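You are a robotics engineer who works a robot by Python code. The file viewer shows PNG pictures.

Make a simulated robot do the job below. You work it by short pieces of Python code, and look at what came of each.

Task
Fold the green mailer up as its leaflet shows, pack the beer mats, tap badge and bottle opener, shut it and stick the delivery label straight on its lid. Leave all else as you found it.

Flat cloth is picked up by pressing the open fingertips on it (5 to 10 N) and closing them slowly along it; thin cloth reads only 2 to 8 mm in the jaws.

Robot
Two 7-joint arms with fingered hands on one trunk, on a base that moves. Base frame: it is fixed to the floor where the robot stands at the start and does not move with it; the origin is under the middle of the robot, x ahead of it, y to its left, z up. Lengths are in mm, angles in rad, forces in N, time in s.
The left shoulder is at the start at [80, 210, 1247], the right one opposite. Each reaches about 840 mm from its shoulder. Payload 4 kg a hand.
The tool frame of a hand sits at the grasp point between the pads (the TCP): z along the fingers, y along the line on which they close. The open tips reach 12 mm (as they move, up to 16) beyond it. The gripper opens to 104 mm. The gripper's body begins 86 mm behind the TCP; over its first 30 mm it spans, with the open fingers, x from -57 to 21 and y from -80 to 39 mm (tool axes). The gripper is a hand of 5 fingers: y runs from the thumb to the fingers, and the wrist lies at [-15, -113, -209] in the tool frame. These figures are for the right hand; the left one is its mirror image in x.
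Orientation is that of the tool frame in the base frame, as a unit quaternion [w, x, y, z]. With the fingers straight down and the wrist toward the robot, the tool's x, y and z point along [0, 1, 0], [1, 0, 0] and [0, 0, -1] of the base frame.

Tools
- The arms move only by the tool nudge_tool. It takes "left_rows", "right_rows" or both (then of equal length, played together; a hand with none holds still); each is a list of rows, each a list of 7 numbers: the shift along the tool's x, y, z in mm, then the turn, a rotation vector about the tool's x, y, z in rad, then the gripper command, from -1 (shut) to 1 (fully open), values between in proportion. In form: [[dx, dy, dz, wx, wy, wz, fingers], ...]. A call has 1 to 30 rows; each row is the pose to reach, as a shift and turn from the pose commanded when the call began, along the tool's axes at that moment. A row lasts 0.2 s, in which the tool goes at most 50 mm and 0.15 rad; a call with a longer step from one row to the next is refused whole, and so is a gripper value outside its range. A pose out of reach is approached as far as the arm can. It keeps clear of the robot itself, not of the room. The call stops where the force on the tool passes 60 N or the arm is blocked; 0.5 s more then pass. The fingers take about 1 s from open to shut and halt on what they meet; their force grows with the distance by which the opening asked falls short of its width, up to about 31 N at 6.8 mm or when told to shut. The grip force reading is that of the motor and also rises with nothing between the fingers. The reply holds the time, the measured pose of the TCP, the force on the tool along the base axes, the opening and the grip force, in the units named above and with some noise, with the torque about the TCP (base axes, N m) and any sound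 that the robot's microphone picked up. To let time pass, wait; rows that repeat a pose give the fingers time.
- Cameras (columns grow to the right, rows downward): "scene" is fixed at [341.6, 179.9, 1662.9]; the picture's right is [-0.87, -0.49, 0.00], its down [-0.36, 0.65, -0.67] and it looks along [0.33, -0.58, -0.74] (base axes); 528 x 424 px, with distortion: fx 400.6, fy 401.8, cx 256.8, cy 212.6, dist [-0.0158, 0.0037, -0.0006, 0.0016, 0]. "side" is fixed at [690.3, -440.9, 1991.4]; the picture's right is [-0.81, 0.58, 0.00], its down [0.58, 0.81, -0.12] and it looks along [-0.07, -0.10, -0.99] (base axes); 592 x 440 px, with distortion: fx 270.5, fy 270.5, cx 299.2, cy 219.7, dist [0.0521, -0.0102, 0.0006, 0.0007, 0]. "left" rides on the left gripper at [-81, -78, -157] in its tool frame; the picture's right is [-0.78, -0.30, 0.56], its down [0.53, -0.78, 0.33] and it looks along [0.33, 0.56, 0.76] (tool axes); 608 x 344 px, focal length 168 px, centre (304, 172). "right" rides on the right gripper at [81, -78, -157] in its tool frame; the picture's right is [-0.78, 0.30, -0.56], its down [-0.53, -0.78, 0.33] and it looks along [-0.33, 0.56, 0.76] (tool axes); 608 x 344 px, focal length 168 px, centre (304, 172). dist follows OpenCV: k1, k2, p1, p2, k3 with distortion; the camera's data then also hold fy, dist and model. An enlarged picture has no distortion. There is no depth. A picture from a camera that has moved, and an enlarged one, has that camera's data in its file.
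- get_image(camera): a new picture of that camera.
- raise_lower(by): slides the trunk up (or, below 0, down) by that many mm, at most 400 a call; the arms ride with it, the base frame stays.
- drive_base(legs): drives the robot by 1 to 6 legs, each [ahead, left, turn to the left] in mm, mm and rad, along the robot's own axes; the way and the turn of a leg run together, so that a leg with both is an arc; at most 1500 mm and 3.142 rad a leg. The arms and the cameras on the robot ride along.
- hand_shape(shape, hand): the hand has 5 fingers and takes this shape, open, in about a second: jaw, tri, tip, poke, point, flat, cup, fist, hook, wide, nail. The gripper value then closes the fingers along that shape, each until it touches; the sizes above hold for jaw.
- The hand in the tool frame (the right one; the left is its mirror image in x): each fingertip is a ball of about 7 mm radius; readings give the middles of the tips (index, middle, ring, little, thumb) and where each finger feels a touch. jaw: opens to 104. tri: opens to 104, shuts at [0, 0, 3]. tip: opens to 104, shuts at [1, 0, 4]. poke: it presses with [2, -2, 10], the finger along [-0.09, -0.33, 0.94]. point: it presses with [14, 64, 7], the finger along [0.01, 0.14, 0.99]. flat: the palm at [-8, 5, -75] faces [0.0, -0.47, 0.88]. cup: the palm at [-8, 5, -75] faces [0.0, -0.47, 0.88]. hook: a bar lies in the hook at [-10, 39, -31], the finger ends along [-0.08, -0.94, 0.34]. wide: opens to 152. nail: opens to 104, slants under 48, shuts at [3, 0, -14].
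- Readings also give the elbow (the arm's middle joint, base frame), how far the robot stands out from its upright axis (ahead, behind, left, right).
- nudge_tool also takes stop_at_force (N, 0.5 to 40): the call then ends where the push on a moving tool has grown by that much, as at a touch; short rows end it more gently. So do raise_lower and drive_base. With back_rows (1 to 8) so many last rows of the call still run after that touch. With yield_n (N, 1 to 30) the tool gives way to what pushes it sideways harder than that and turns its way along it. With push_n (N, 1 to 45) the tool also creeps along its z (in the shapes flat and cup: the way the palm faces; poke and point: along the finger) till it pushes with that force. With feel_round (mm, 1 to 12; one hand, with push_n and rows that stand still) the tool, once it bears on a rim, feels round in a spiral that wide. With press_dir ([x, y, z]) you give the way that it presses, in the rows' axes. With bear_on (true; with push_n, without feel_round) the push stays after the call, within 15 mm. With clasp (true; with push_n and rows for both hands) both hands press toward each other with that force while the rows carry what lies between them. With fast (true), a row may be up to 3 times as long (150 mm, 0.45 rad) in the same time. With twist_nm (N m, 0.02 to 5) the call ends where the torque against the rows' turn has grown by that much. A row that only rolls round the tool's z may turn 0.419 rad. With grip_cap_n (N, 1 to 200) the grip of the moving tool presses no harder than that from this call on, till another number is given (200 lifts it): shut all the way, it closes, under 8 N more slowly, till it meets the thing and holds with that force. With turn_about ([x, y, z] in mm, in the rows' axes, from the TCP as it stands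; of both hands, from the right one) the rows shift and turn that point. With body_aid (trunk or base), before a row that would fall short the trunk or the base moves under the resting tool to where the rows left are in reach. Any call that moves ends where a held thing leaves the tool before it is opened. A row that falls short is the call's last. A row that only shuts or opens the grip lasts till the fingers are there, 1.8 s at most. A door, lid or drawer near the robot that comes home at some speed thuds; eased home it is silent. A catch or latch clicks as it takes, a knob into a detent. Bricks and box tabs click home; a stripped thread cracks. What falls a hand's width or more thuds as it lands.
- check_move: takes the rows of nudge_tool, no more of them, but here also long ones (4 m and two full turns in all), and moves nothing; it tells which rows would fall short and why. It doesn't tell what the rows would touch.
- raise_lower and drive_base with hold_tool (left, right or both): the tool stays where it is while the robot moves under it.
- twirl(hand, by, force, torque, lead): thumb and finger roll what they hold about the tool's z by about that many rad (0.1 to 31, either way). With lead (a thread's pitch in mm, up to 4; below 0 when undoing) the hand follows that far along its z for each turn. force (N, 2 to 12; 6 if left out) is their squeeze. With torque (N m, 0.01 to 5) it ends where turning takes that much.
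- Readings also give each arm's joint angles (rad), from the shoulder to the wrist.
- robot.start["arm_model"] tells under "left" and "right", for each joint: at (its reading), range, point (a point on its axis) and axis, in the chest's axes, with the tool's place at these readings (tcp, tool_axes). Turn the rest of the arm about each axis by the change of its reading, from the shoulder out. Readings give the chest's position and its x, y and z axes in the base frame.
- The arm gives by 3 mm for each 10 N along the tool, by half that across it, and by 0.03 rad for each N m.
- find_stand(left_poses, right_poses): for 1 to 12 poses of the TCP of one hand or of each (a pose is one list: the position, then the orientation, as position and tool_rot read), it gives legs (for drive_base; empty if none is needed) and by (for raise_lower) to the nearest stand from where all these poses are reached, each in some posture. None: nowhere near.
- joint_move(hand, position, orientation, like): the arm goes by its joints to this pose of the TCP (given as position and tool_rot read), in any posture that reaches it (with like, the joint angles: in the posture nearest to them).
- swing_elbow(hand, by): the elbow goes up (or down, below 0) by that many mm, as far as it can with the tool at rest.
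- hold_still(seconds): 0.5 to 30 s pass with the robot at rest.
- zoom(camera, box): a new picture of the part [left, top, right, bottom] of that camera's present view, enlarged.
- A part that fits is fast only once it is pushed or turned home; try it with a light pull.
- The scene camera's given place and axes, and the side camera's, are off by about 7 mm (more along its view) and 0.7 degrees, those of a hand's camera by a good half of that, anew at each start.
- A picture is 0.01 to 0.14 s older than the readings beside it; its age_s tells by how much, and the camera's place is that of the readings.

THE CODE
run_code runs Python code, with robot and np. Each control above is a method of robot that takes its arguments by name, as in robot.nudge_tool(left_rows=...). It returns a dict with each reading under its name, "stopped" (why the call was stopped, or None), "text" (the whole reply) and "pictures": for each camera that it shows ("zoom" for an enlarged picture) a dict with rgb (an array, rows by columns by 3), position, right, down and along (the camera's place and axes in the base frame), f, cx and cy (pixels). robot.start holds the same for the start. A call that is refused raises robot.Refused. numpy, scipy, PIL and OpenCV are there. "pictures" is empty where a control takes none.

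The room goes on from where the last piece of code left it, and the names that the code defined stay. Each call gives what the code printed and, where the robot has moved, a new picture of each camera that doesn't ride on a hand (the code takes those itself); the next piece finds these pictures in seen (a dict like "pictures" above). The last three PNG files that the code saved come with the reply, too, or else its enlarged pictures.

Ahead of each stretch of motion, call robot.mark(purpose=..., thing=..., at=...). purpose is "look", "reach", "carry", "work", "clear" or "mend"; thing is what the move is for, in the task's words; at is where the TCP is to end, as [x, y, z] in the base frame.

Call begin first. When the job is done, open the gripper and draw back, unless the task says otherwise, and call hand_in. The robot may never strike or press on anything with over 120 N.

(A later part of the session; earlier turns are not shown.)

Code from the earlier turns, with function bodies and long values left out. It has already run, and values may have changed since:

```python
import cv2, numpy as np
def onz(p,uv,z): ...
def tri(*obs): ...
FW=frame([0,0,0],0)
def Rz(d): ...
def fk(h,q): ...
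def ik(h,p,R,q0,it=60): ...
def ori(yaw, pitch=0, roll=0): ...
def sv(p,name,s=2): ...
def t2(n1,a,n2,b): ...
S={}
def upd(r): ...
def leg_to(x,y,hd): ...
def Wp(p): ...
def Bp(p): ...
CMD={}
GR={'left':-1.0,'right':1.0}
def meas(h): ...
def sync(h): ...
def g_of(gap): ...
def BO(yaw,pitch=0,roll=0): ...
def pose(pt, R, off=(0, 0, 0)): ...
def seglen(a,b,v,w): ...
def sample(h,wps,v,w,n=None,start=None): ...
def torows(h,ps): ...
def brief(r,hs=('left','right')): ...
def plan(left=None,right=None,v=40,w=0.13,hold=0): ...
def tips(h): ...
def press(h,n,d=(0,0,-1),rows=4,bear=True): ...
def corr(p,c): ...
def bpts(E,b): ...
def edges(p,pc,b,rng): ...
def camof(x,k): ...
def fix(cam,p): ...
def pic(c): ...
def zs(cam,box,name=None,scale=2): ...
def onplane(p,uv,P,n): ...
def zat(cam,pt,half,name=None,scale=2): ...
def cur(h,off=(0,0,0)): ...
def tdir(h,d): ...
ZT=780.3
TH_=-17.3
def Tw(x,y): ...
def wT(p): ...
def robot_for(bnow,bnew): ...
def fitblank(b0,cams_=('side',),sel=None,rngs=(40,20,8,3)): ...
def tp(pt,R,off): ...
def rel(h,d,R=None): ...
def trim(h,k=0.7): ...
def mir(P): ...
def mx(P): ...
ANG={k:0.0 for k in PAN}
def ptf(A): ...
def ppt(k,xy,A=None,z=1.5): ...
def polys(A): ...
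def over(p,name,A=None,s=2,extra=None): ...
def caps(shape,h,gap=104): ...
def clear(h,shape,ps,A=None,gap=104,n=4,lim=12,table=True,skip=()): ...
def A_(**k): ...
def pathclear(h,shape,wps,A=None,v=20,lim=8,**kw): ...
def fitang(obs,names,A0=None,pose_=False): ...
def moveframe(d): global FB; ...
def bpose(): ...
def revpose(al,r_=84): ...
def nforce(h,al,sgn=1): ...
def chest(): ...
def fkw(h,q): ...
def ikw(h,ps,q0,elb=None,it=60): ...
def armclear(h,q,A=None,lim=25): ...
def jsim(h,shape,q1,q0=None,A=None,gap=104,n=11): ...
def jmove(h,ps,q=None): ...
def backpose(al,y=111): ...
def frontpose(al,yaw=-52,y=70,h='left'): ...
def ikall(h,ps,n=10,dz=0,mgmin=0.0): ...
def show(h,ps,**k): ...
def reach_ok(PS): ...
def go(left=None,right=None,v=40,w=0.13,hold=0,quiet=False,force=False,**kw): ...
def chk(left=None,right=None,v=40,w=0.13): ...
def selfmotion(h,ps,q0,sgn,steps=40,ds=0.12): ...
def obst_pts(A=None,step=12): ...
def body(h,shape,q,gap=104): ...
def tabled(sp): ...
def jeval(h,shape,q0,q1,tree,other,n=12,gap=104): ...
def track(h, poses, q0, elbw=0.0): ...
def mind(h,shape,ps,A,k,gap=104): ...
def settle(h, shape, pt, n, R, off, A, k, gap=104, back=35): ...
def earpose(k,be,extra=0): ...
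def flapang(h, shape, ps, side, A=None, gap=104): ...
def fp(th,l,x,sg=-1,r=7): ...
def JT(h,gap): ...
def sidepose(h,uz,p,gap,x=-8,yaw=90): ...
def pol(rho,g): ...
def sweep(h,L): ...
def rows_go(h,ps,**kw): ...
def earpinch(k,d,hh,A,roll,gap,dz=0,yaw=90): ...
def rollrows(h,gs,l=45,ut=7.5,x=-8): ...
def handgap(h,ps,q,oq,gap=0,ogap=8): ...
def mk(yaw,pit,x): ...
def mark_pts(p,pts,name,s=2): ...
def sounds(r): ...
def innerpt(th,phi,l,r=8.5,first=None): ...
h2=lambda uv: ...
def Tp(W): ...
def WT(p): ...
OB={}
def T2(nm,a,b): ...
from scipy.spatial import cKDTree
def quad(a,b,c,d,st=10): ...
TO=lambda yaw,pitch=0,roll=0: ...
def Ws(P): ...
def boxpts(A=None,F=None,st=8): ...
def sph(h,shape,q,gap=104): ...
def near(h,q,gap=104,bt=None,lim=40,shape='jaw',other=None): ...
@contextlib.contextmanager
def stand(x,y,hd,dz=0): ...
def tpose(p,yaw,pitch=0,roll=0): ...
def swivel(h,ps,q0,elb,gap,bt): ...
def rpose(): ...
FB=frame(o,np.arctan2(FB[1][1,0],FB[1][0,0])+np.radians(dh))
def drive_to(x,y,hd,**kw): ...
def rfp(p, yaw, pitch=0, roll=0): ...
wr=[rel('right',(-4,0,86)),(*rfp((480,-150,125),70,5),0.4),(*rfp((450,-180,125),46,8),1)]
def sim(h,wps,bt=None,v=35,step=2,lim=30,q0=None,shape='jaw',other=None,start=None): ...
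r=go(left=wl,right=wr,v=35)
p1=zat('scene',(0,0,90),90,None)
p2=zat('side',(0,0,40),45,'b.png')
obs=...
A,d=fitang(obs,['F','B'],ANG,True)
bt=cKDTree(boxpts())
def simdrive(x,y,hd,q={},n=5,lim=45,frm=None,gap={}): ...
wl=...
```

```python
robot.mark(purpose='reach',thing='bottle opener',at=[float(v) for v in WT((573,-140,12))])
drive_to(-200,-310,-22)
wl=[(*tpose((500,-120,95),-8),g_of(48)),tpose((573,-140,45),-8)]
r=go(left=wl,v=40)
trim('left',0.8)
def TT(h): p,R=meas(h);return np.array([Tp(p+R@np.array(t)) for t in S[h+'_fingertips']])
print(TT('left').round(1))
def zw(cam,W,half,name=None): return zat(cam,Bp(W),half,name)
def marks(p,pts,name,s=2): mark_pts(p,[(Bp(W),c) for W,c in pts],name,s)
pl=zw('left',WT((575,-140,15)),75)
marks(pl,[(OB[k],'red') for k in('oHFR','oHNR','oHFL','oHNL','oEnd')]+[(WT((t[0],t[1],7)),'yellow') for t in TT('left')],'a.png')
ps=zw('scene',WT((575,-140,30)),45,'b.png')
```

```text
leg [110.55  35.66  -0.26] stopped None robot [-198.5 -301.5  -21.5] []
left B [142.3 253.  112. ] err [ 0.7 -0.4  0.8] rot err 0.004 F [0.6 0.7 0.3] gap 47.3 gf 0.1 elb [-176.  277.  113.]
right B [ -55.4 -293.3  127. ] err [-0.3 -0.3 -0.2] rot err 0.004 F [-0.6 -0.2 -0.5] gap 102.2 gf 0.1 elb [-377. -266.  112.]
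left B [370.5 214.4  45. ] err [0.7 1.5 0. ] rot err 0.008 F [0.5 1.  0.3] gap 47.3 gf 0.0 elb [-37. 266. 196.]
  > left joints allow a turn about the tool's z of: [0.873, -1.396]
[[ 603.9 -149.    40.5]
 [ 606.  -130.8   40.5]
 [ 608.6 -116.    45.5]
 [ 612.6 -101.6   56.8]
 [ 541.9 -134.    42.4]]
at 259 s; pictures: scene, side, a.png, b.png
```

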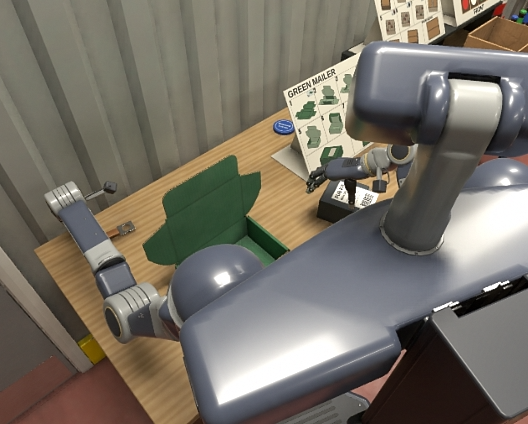

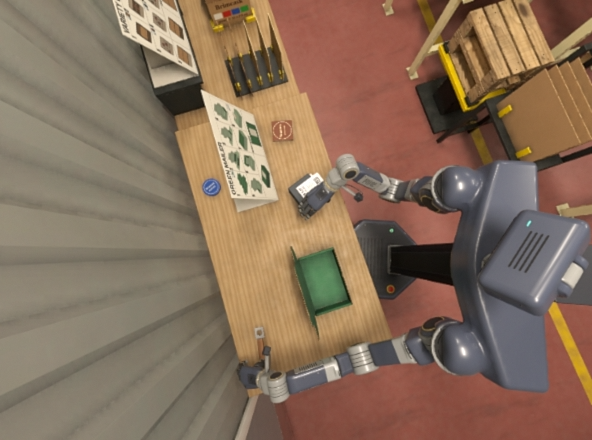

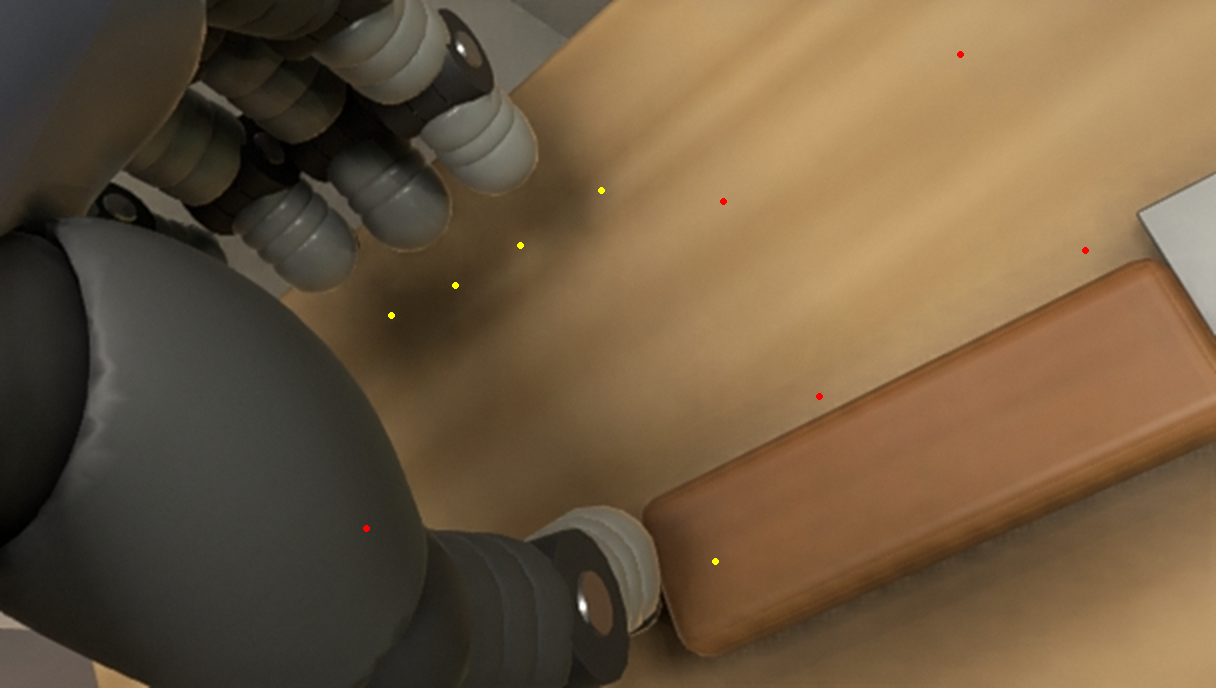

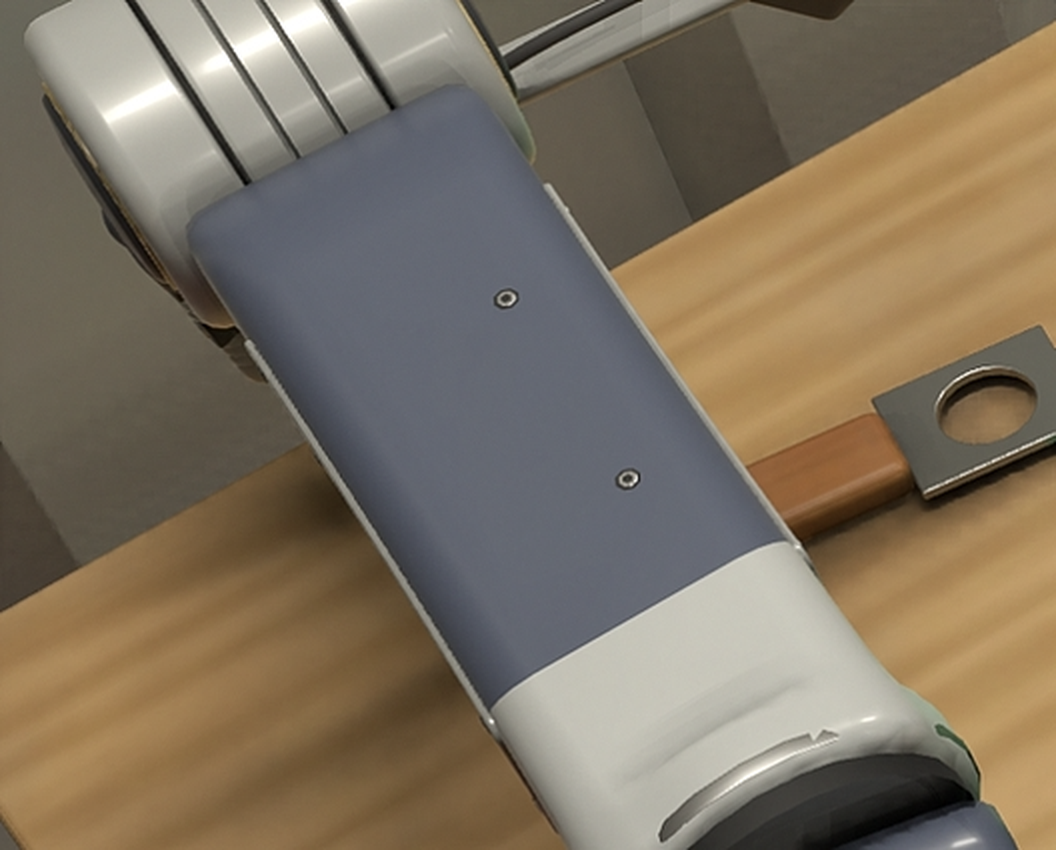

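```python
print(FW)
for uv,z in[((1139,213),7),((645,515),9),((705,655),9)]: print(Tp(onz(pl,h2(uv),ZT+z)).round(1))
def handpts(h):
    p,R=meas(h);o=[(p+R@np.array(t),'red') for t in S[h+'_fingertips']];sg=1 if h=='right' else -1
    o+=[(p+R@np.array([-15*sg,-113,-209]),'yellow'),(p+R@np.array([81*sg,-78,-157]),'cyan'),(np.array(S[h+'_elbow']),'white')];return o
ps=zs('side',[215,320,395,425]);marks(ps,handpts('left'),'a.png')
ps2=zs('side',[285,135,425,235]);marks(ps2,handpts('right'),'b.png')
ps3=zs('scene',[290,130,430,230]);marks(ps3,handpts('right'),'c.png')
print(S['robot x, y, heading'],S['chest position'],S['chest axes'])
```

```text
(array([0., 0., 0.]), array([[ 1., -0.,  0.],
       [ 0.,  1.,  0.],
       [ 0.,  0.,  1.]]))
[ 546.4 -212.3    7. ]
[ 553.2 -128.4    9. ]
[ 531.4 -126.4    9. ]
[306.8, -124.2, -0.678] [308.3, -129.5, 1179.1] [[0.7764, -0.6302, -0.0028], [0.6302, 0.7764, -0.0005], [0.0025, -0.0014, 1.0]]
at 259 s; pictures: a.png, b.png, c.png
```

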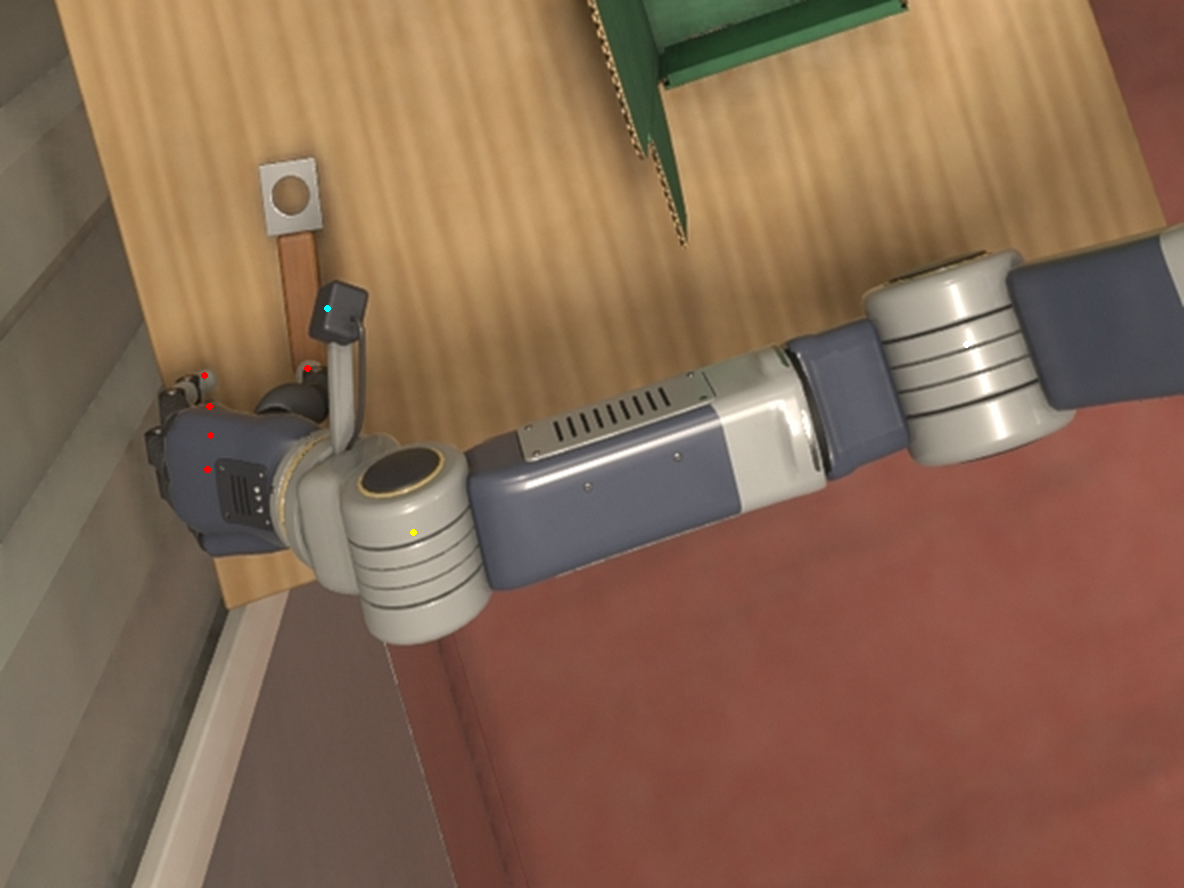

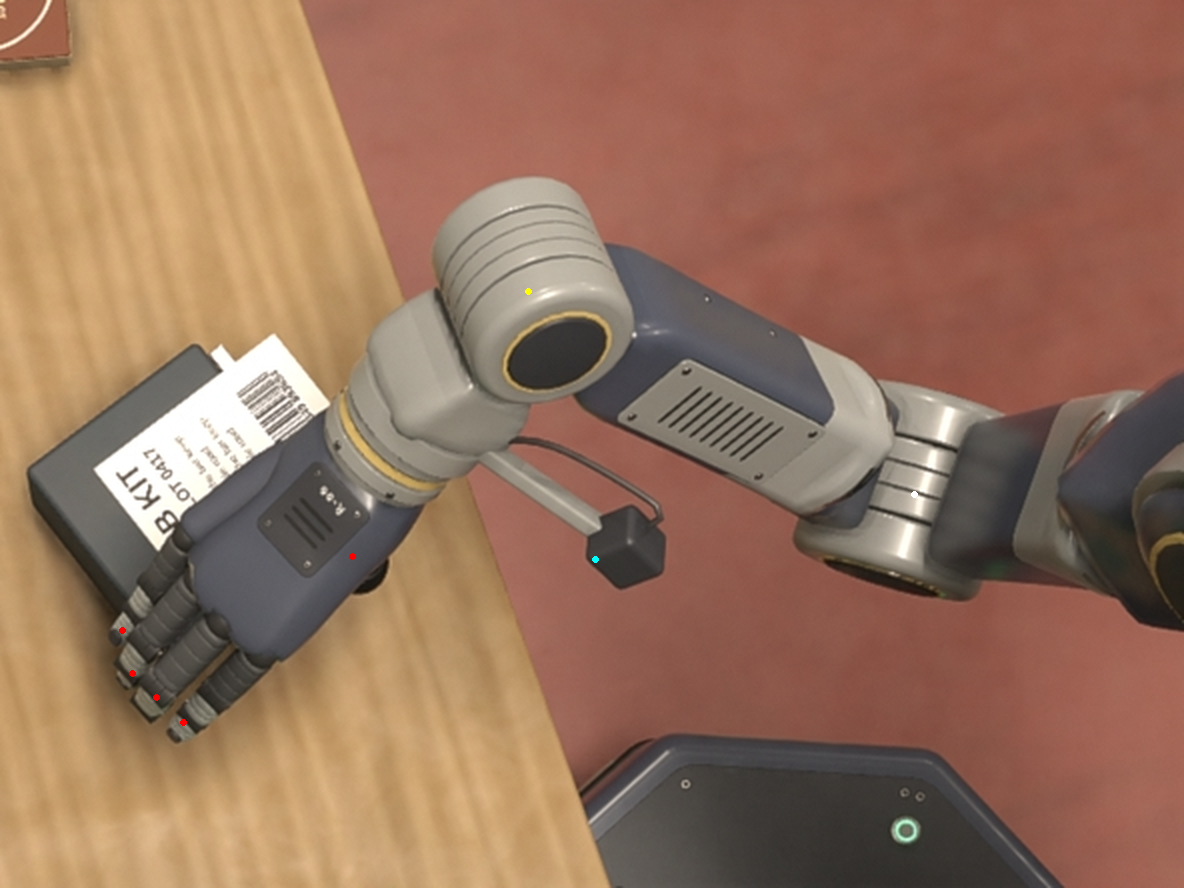

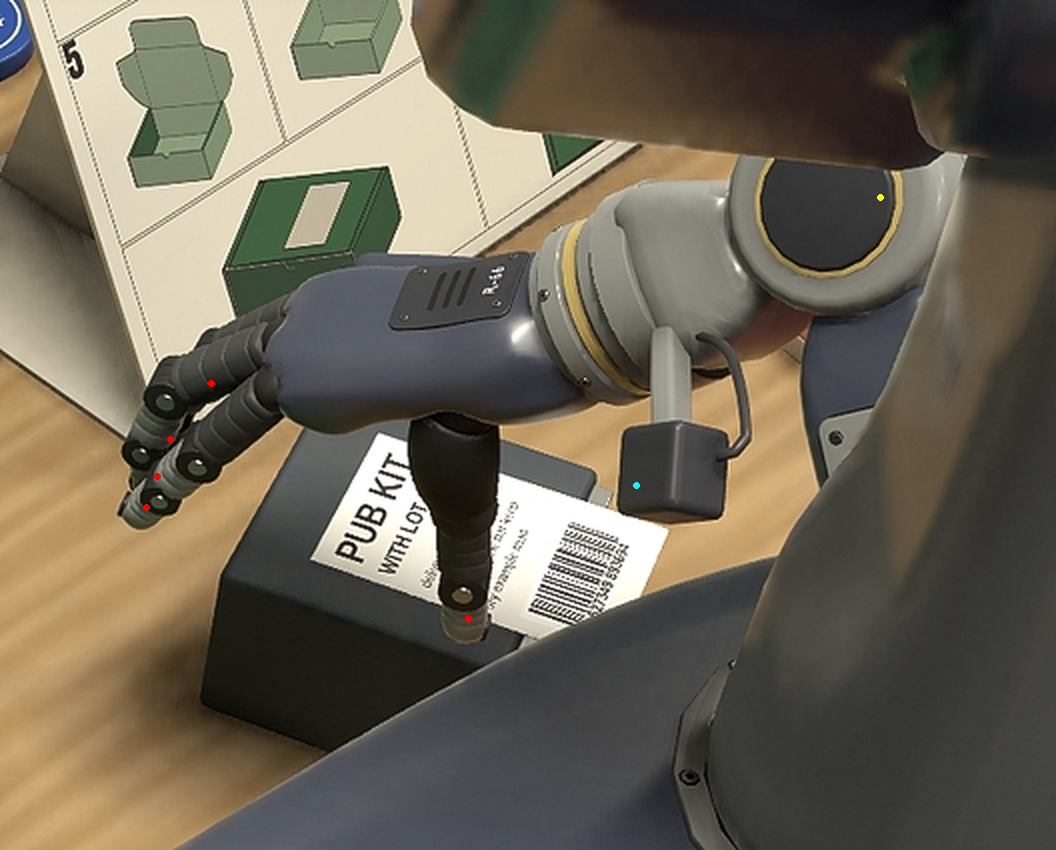

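```python
ps=zs('side',[238,315,284,365],'a.png')
pl=zw('left',WT((535,-190,8)),110,'b.png')
sv(zs('side',[185,85,345,225]),'c.png')
```

```text
at 259 s; pictures: a.png, b.png, c.png
```

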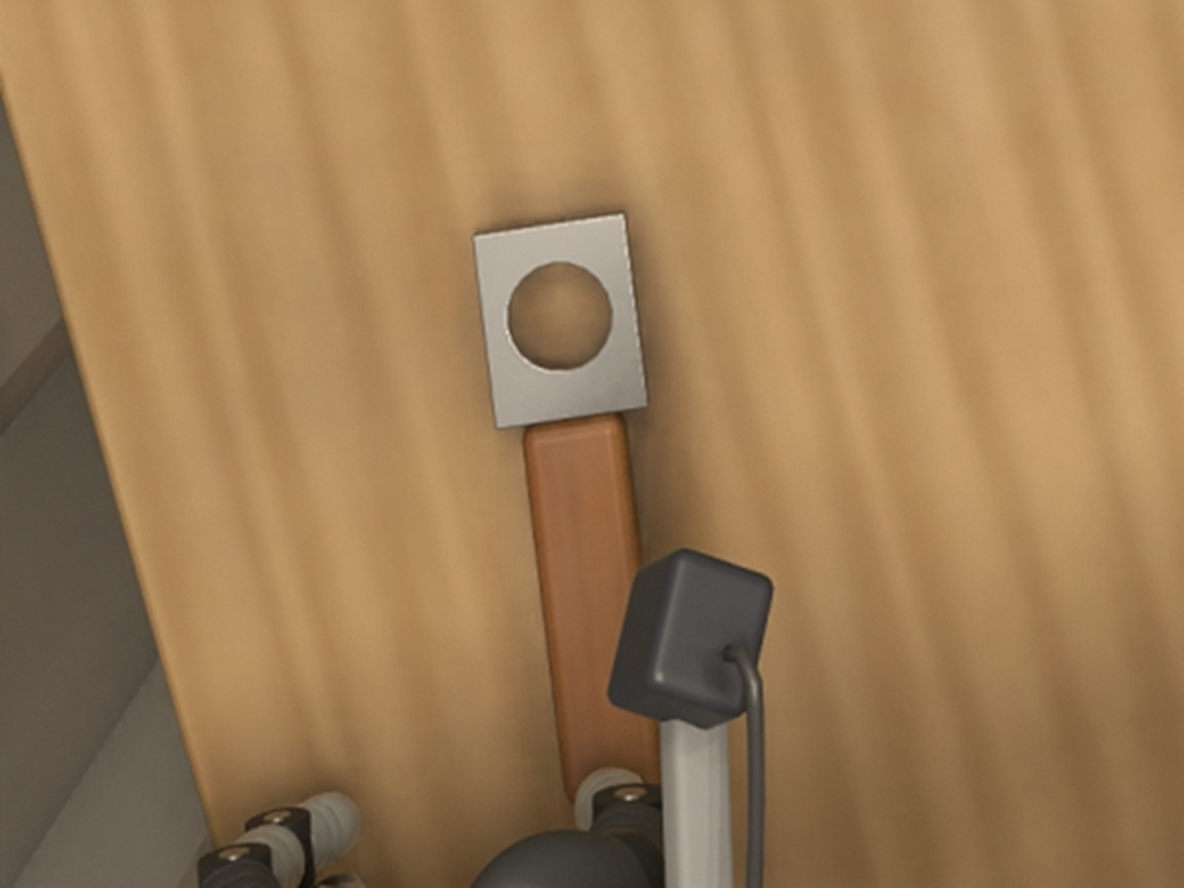

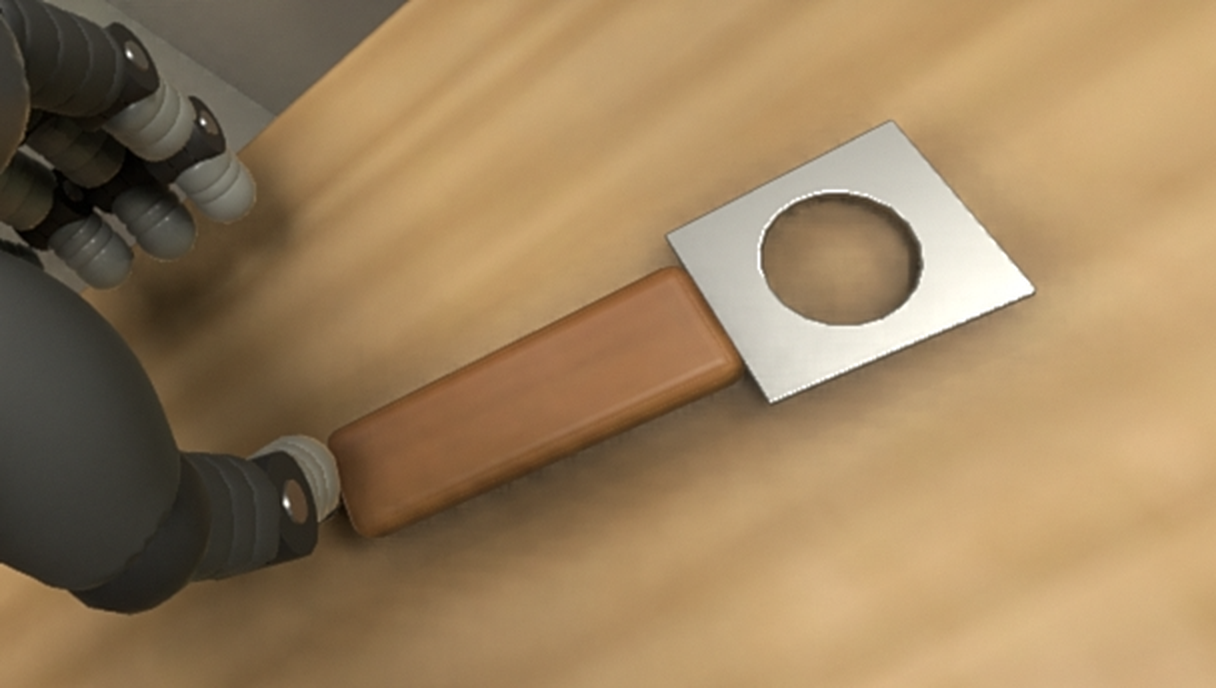

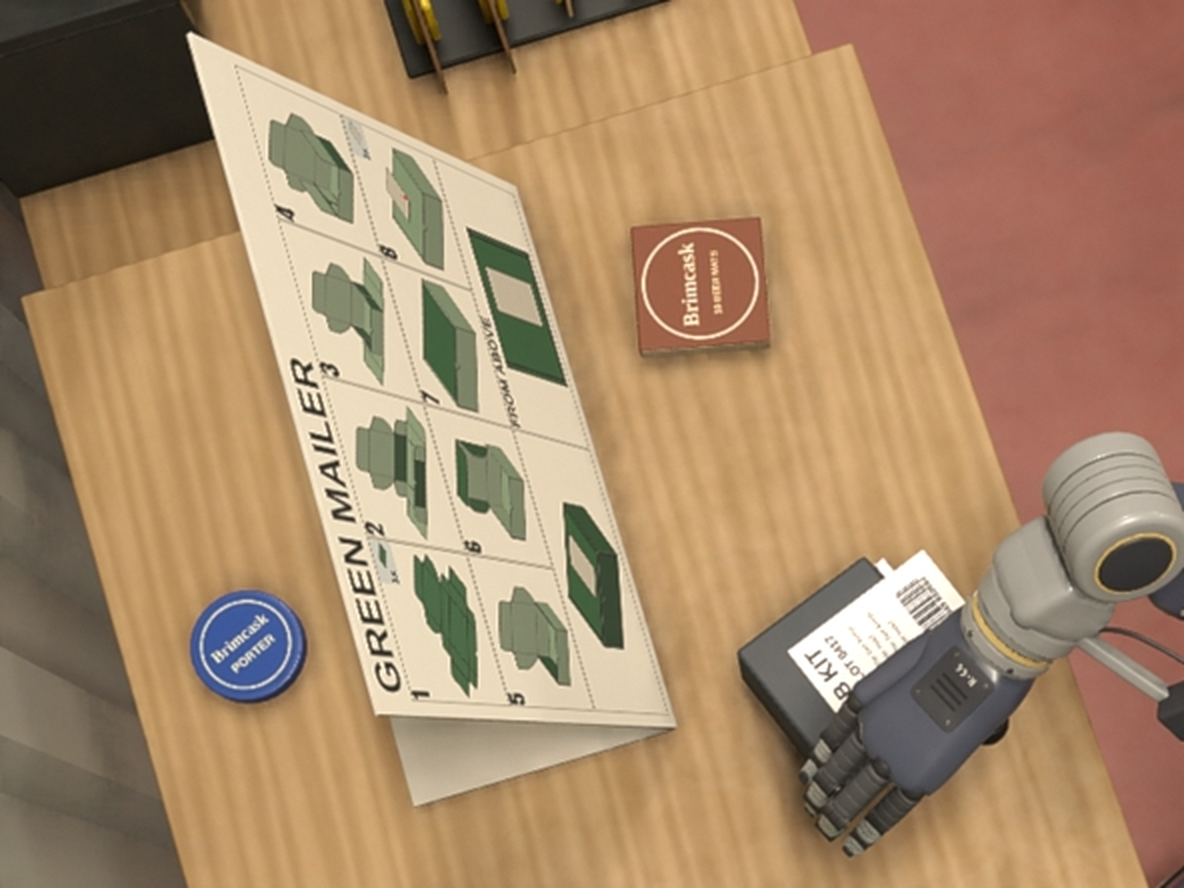

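```python
Hh=[];Hs=[]
for a,b in[((892,121),(473,236)),((1035,292),(624,213)),((667,236),(497,428)),((772,402),(647,404))]:
    Hh.append(Tp(onz(pl,h2(a),ZT+7)));Hs.append(Tp(onz(ps,h2(b),ZT+7)));print(Hh[-1].round(1),Hs[-1].round(1),Tp(tri((pl,h2(a)),(ps,h2(b)))[0]).round(1))
Hc=(np.mean(Hh,0)*0.6+np.mean(Hs,0)*0.4);jn=(np.mean(Hh[2:],0)*0.6+np.mean(Hs[2:],0)*0.4)
e=Tp(onz(pl,h2((352,487)),ZT+10));ax=(e-jn)[:2];print('end',e.round(1),np.degrees(np.arctan2(ax[0],ax[1])));ax/=np.linalg.norm(ax)
ang=np.degrees(np.arctan2(ax[0],ax[1]));g=jn[:2]+22*ax;print(g,ang)
wl=[tpose((g[0]+2,g[1]+3,36),-ang),tpose((g[0],g[1],12.0),-ang)]
sim('left',wl,bt,lim=45);chk(left=wl)
```

```text
[ 538.9 -254.8    7. ] [ 543.4 -250.3    7. ] [ 538.9 -252.5   16. ]
[ 504.1 -248.6    7. ] [ 508.3 -244.3    7. ] [ 504.3 -246.5   19. ]
[ 546.2 -212.2    7. ] [ 550.6 -207.5    7. ] [ 545.2 -211.2   18.6]
[ 511.6 -206.3    7. ] [ 515.8 -201.8    7. ] [ 509.6 -206.9   30. ]
end [ 541.8 -128.5   10. ] 8.059466263657972
[ 533.71 -185.62] 8.059466263657972
  [ 556. -159.   41.] e0 m0.91 elb [156. -87. 181.] table:30(mid2) box:31(fore) wall:39(lit0)
  [ 534. -186.   12.] e0 m0.94 elb [135. -96. 161.] table:1(mid2) box:8(fore)
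OK
at 259 s; pictures: scene, side
```

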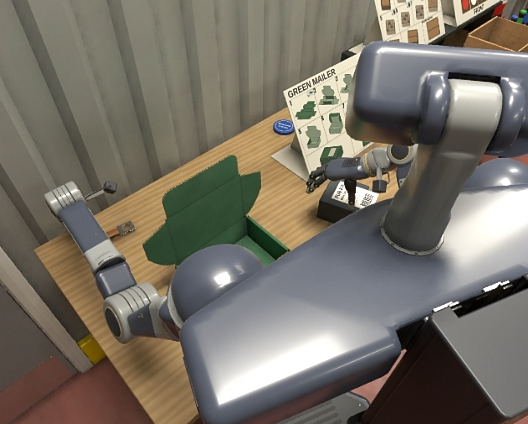

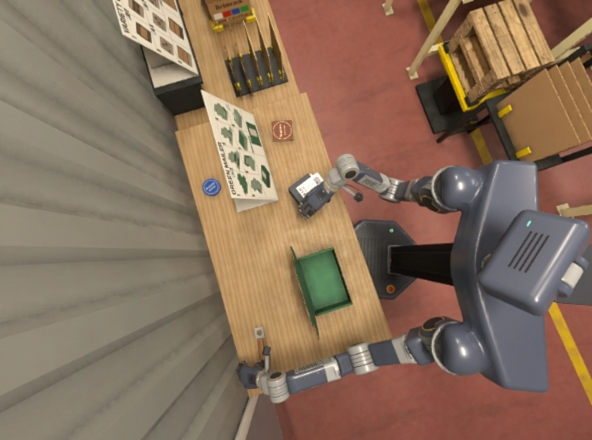

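```python
import inspect
print(rpose())
print(CMD.keys(), GR)
print(wl)
```

```text
[-198.53 -301.48  -21.55]
dict_keys(['left', 'right']) {'left': np.float64(-0.07692307692307687), 'right': np.float64(1.0)}
[(array([1043.17, -229.06,  816.3 ]), array([[ 0.43,  0.9 ,  0.  ],
       [ 0.9 , -0.43,  0.  ],
       [ 0.  ,  0.  , -1.  ]])), (array([1040.37, -231.33,  792.3 ]), array([[ 0.43,  0.9 ,  0.  ],
       [ 0.9 , -0.43,  0.  ],
       [ 0.  ,  0.  , -1.  ]]))]
at 259 s; pictures: none, as the robot has not moved
```

```python
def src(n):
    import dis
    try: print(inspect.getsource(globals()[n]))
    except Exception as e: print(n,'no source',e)
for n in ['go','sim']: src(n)
ps=pic('side'); sv(ps,'a_side.png',2)
pl=pic('left'); sv(pl,'a_left.png',2)
pc=pic('scene'); sv(pc,'a_scene.png',2)
print(S.keys())
```

```text
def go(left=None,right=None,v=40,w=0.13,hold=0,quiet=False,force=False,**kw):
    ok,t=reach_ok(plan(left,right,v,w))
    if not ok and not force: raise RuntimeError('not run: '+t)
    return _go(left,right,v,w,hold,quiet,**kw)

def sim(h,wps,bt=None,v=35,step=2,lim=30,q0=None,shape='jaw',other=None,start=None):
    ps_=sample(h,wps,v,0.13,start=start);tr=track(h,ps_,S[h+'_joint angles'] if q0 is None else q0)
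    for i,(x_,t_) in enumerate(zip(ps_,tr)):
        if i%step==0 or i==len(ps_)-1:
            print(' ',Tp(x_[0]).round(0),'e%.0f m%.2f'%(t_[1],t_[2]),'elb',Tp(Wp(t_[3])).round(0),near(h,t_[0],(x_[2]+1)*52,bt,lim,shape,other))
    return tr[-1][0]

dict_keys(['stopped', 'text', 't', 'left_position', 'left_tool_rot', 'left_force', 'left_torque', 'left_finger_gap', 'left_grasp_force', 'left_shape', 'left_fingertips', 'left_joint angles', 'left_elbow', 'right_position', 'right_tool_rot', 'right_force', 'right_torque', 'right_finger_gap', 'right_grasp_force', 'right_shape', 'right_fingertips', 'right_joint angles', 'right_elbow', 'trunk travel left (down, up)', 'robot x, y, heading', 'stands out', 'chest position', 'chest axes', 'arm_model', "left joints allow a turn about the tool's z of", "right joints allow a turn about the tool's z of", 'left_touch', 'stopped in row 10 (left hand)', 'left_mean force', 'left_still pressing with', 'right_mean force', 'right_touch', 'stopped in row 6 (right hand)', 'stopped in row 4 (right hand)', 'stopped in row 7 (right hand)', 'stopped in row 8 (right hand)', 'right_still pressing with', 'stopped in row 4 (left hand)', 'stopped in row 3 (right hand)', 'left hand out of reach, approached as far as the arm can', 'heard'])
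at 259 s; pictures: a_side.png, a_left.png, a_scene.png
```

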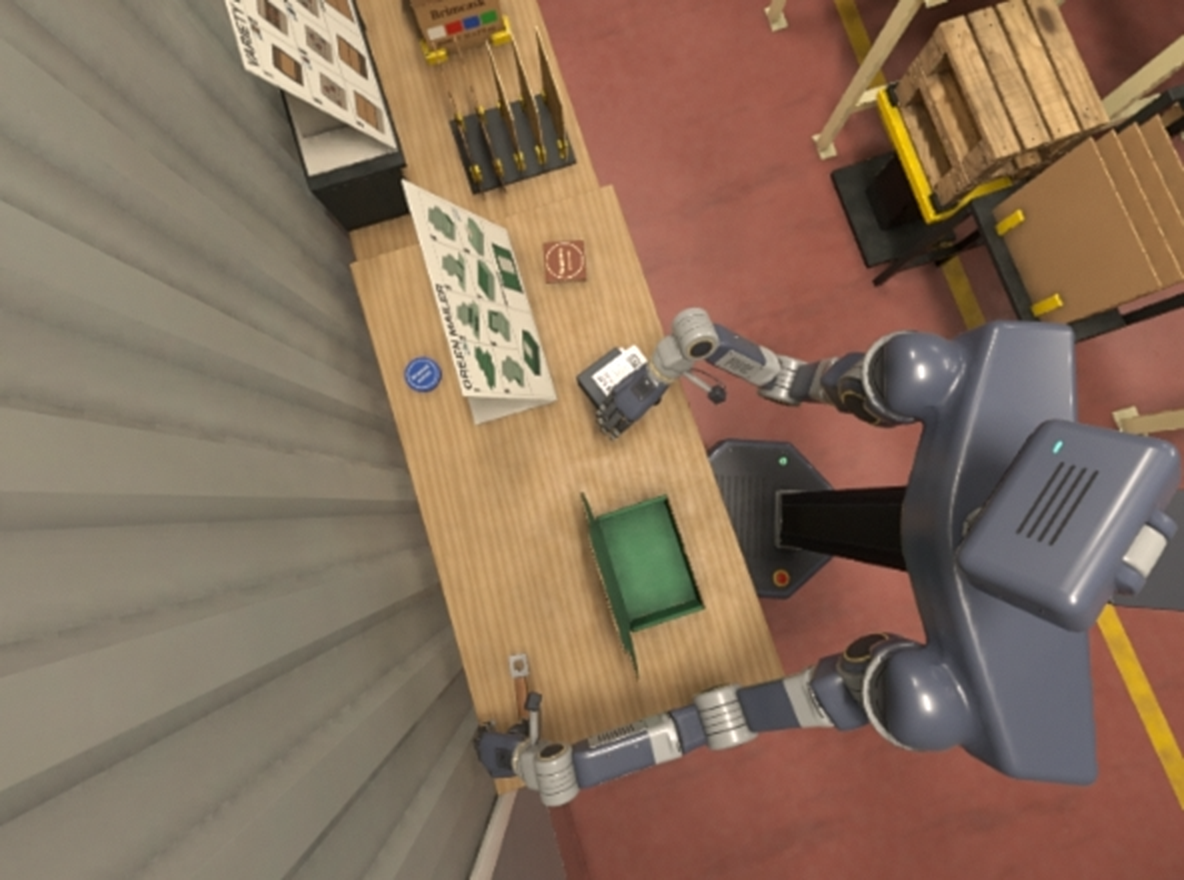

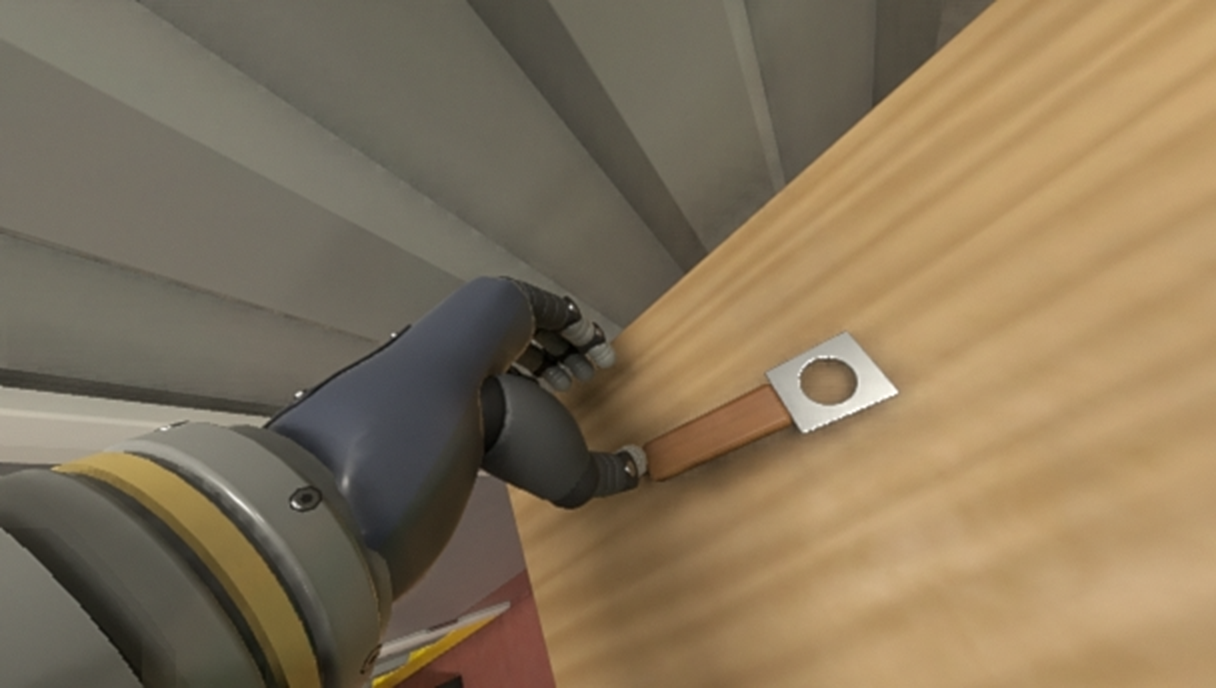

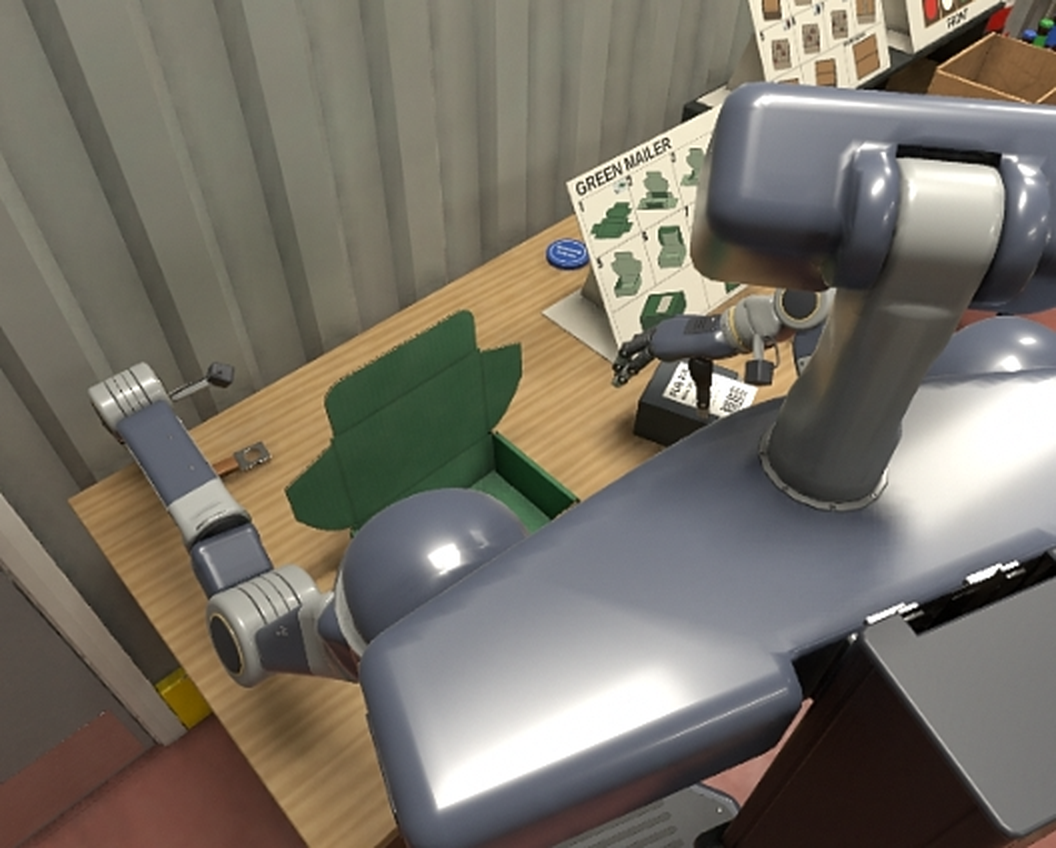

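```python
q=sim('left',wl,bt,step=1,lim=45)
print(np.round(S['left_joint angles'],2), q.round(2))
print(TT('left'))
print(S['left_elbow'], Tp(np.array(S['left_elbow'])))
```

```text
[ 556. -159.   41.] e0 m0.91 elb [156. -87. 181.] table:30(mid2) box:31(fore) wall:39(lit0)
  [ 538. -180.   37.] e0 m0.88 elb [143. -93. 168.] box:14(fore) table:26(mid2)
  [ 534. -186.   12.] e0 m0.94 elb [135. -96. 161.] table:1(mid2) box:8(fore)
[ 0.61  0.89 -0.39  0.87  0.35 -1.06 -0.09] [ 0.57  0.72 -0.43  1.04  0.25 -1.06  0.05]
[[ 603.88 -148.96   40.51]
 [ 606.02 -130.78   40.52]
 [ 608.56 -116.02   45.51]
 [ 612.56 -101.62   56.81]
 [ 541.88 -134.     42.35]]
[720.5, -25.3, 976.0] [167.04 -84.03 195.7 ]
at 259 s; pictures: none, as the robot has not moved
```

```python
robot.mark(purpose='reach',thing='bottle opener',at=[float(x) for x in wl[-1][0]])
r=upd(robot.swing_elbow(hand='left',by=45))
print(r['stopped'],Tp(np.array(S['left_elbow'])).round(0))
q=sim('left',wl,bt,step=1,lim=60)
```

```text
None [176. -12. 238.]
  [ 556. -159.   41.] e0 m0.93 elb [169. -14. 227.] table:30(mid2) wall:39(lit0)
  [ 538. -180.   37.] e0 m1.00 elb [160. -15. 217.] table:26(mid2) box:53(fore) wall:57(lit0)
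  [ 534. -186.   12.] e0 m1.00 elb [155. -20. 208.] table:1(mid2) box:41(fore)
at 260 s; pictures: scene, side
```

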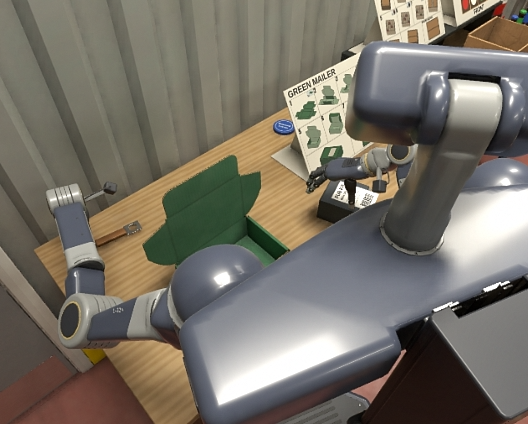

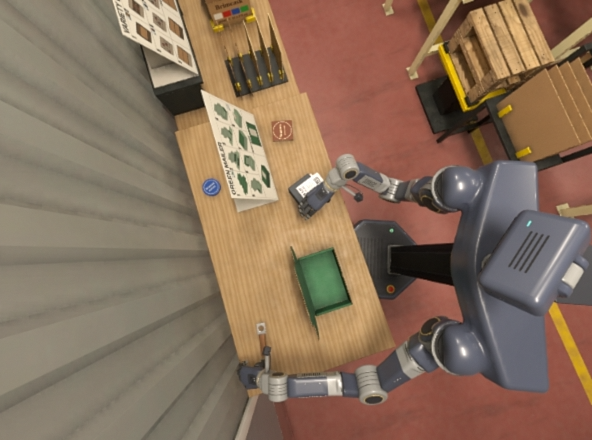

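```python
r=go(left=[wl[0]],v=30)
print(TT('left').round(0))
pl=pic('left')
T_=TT('left')
marks(pl,[(WT((t[0],t[1],6)),(255,0,0)) for t in T_]+[(WT((533.7,-185.6,12)),(0,255,0))],'a_left.png')
```

```text
left B [333.2 168.9  38.1] err [ 0.4 -1.2  2.1] rot err 0.008 F [-0.3 -0.5  0.3] gap 47.3 gf 0.2 elb [-47. 339. 218.]
  > left joints allow a turn about the tool's z of: [1.222, -1.571]
[[ 566. -194.   34.]
 [ 568. -176.   34.]
 [ 571. -161.   39.]
 [ 575. -147.   50.]
 [ 504. -179.   35.]]
at 261 s; pictures: scene, side, a_left.png
```

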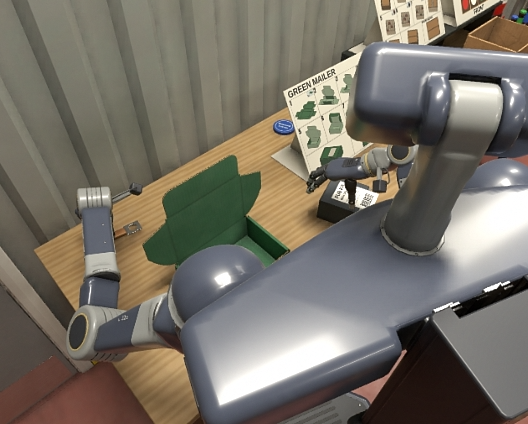

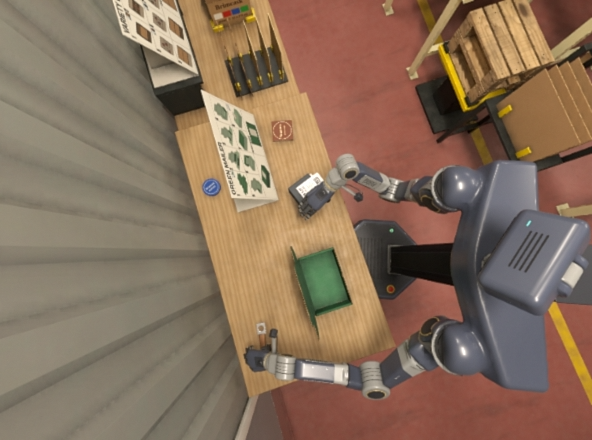

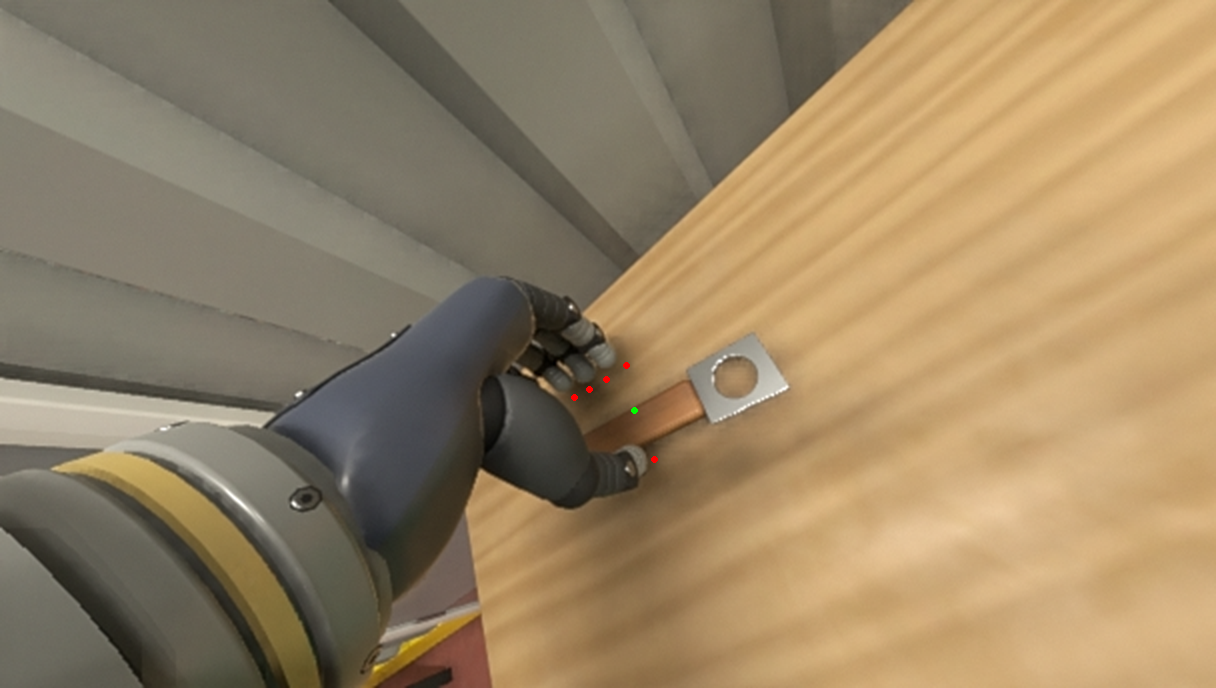

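```python
w=tpose((531.5,-186,10.5),-8.06)
r=go(left=[w],v=12,stop_at_force=6)
print(TT('left').round(1))
r=go(left=[(CMD['left'][0],CMD['left'][1],-1)],grip_cap_n=20)
print(TT('left').round(1),S.get('left_touch'))
pl=pic('left');sv(pl,'a_left.png',2)
```

```text
left B [329.8 164.4  12.4] err [ 1.2 -2.3  1.9] rot err 0.009 F [2.  0.9 1.3] gap 47.9 gf 0.1 elb [-50. 328. 207.]
  > left_touch: [-, [6.8, 29.9, 11.7], -, -, [-3.1, -35.9, 12.0]]
  > left joints allow a turn about the tool's z of: [1.222, -1.571]
[[ 562.8 -198.7    8.1]
 [ 565.  -180.5    8.1]
 [ 567.5 -165.8   13. ]
 [ 571.4 -151.4   24.3]
 [ 500.8 -183.8    9.6]]
left B [329.4 164.6  12.4] err [ 0.8 -2.1  1.9] rot err 0.006 F [-1.1  1.7  2.1] gap 15.5 gf 19.5 elb [-50. 328. 207.]
  > left_mean force: [-0.44, 0.26, 2.34]
  > left_touch: [[-7.6, 11.0, 4.4], [11.8, 9.4, 4.2], [27.0, 7.4, -0.3], -, [-0.7, -15.0, 4.3]]
  > right_mean force: [-0.16, 0.06, -0.09]
  > left joints allow a turn about the tool's z of: [1.222, -1.571]
[[ 546.1 -196.2    7.3]
 [ 546.8 -179.4    8.8]
 [ 548.7 -163.1   12.2]
 [ 548.7 -147.8   24.9]
 [ 512.4 -186.5    9.2]] [[-7.6, 11.0, 4.4], [11.8, 9.4, 4.2], [27.0, 7.4, -0.3], None, [-0.7, -15.0, 4.3]]
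at 264 s; pictures: scene, side, a_left.png
```

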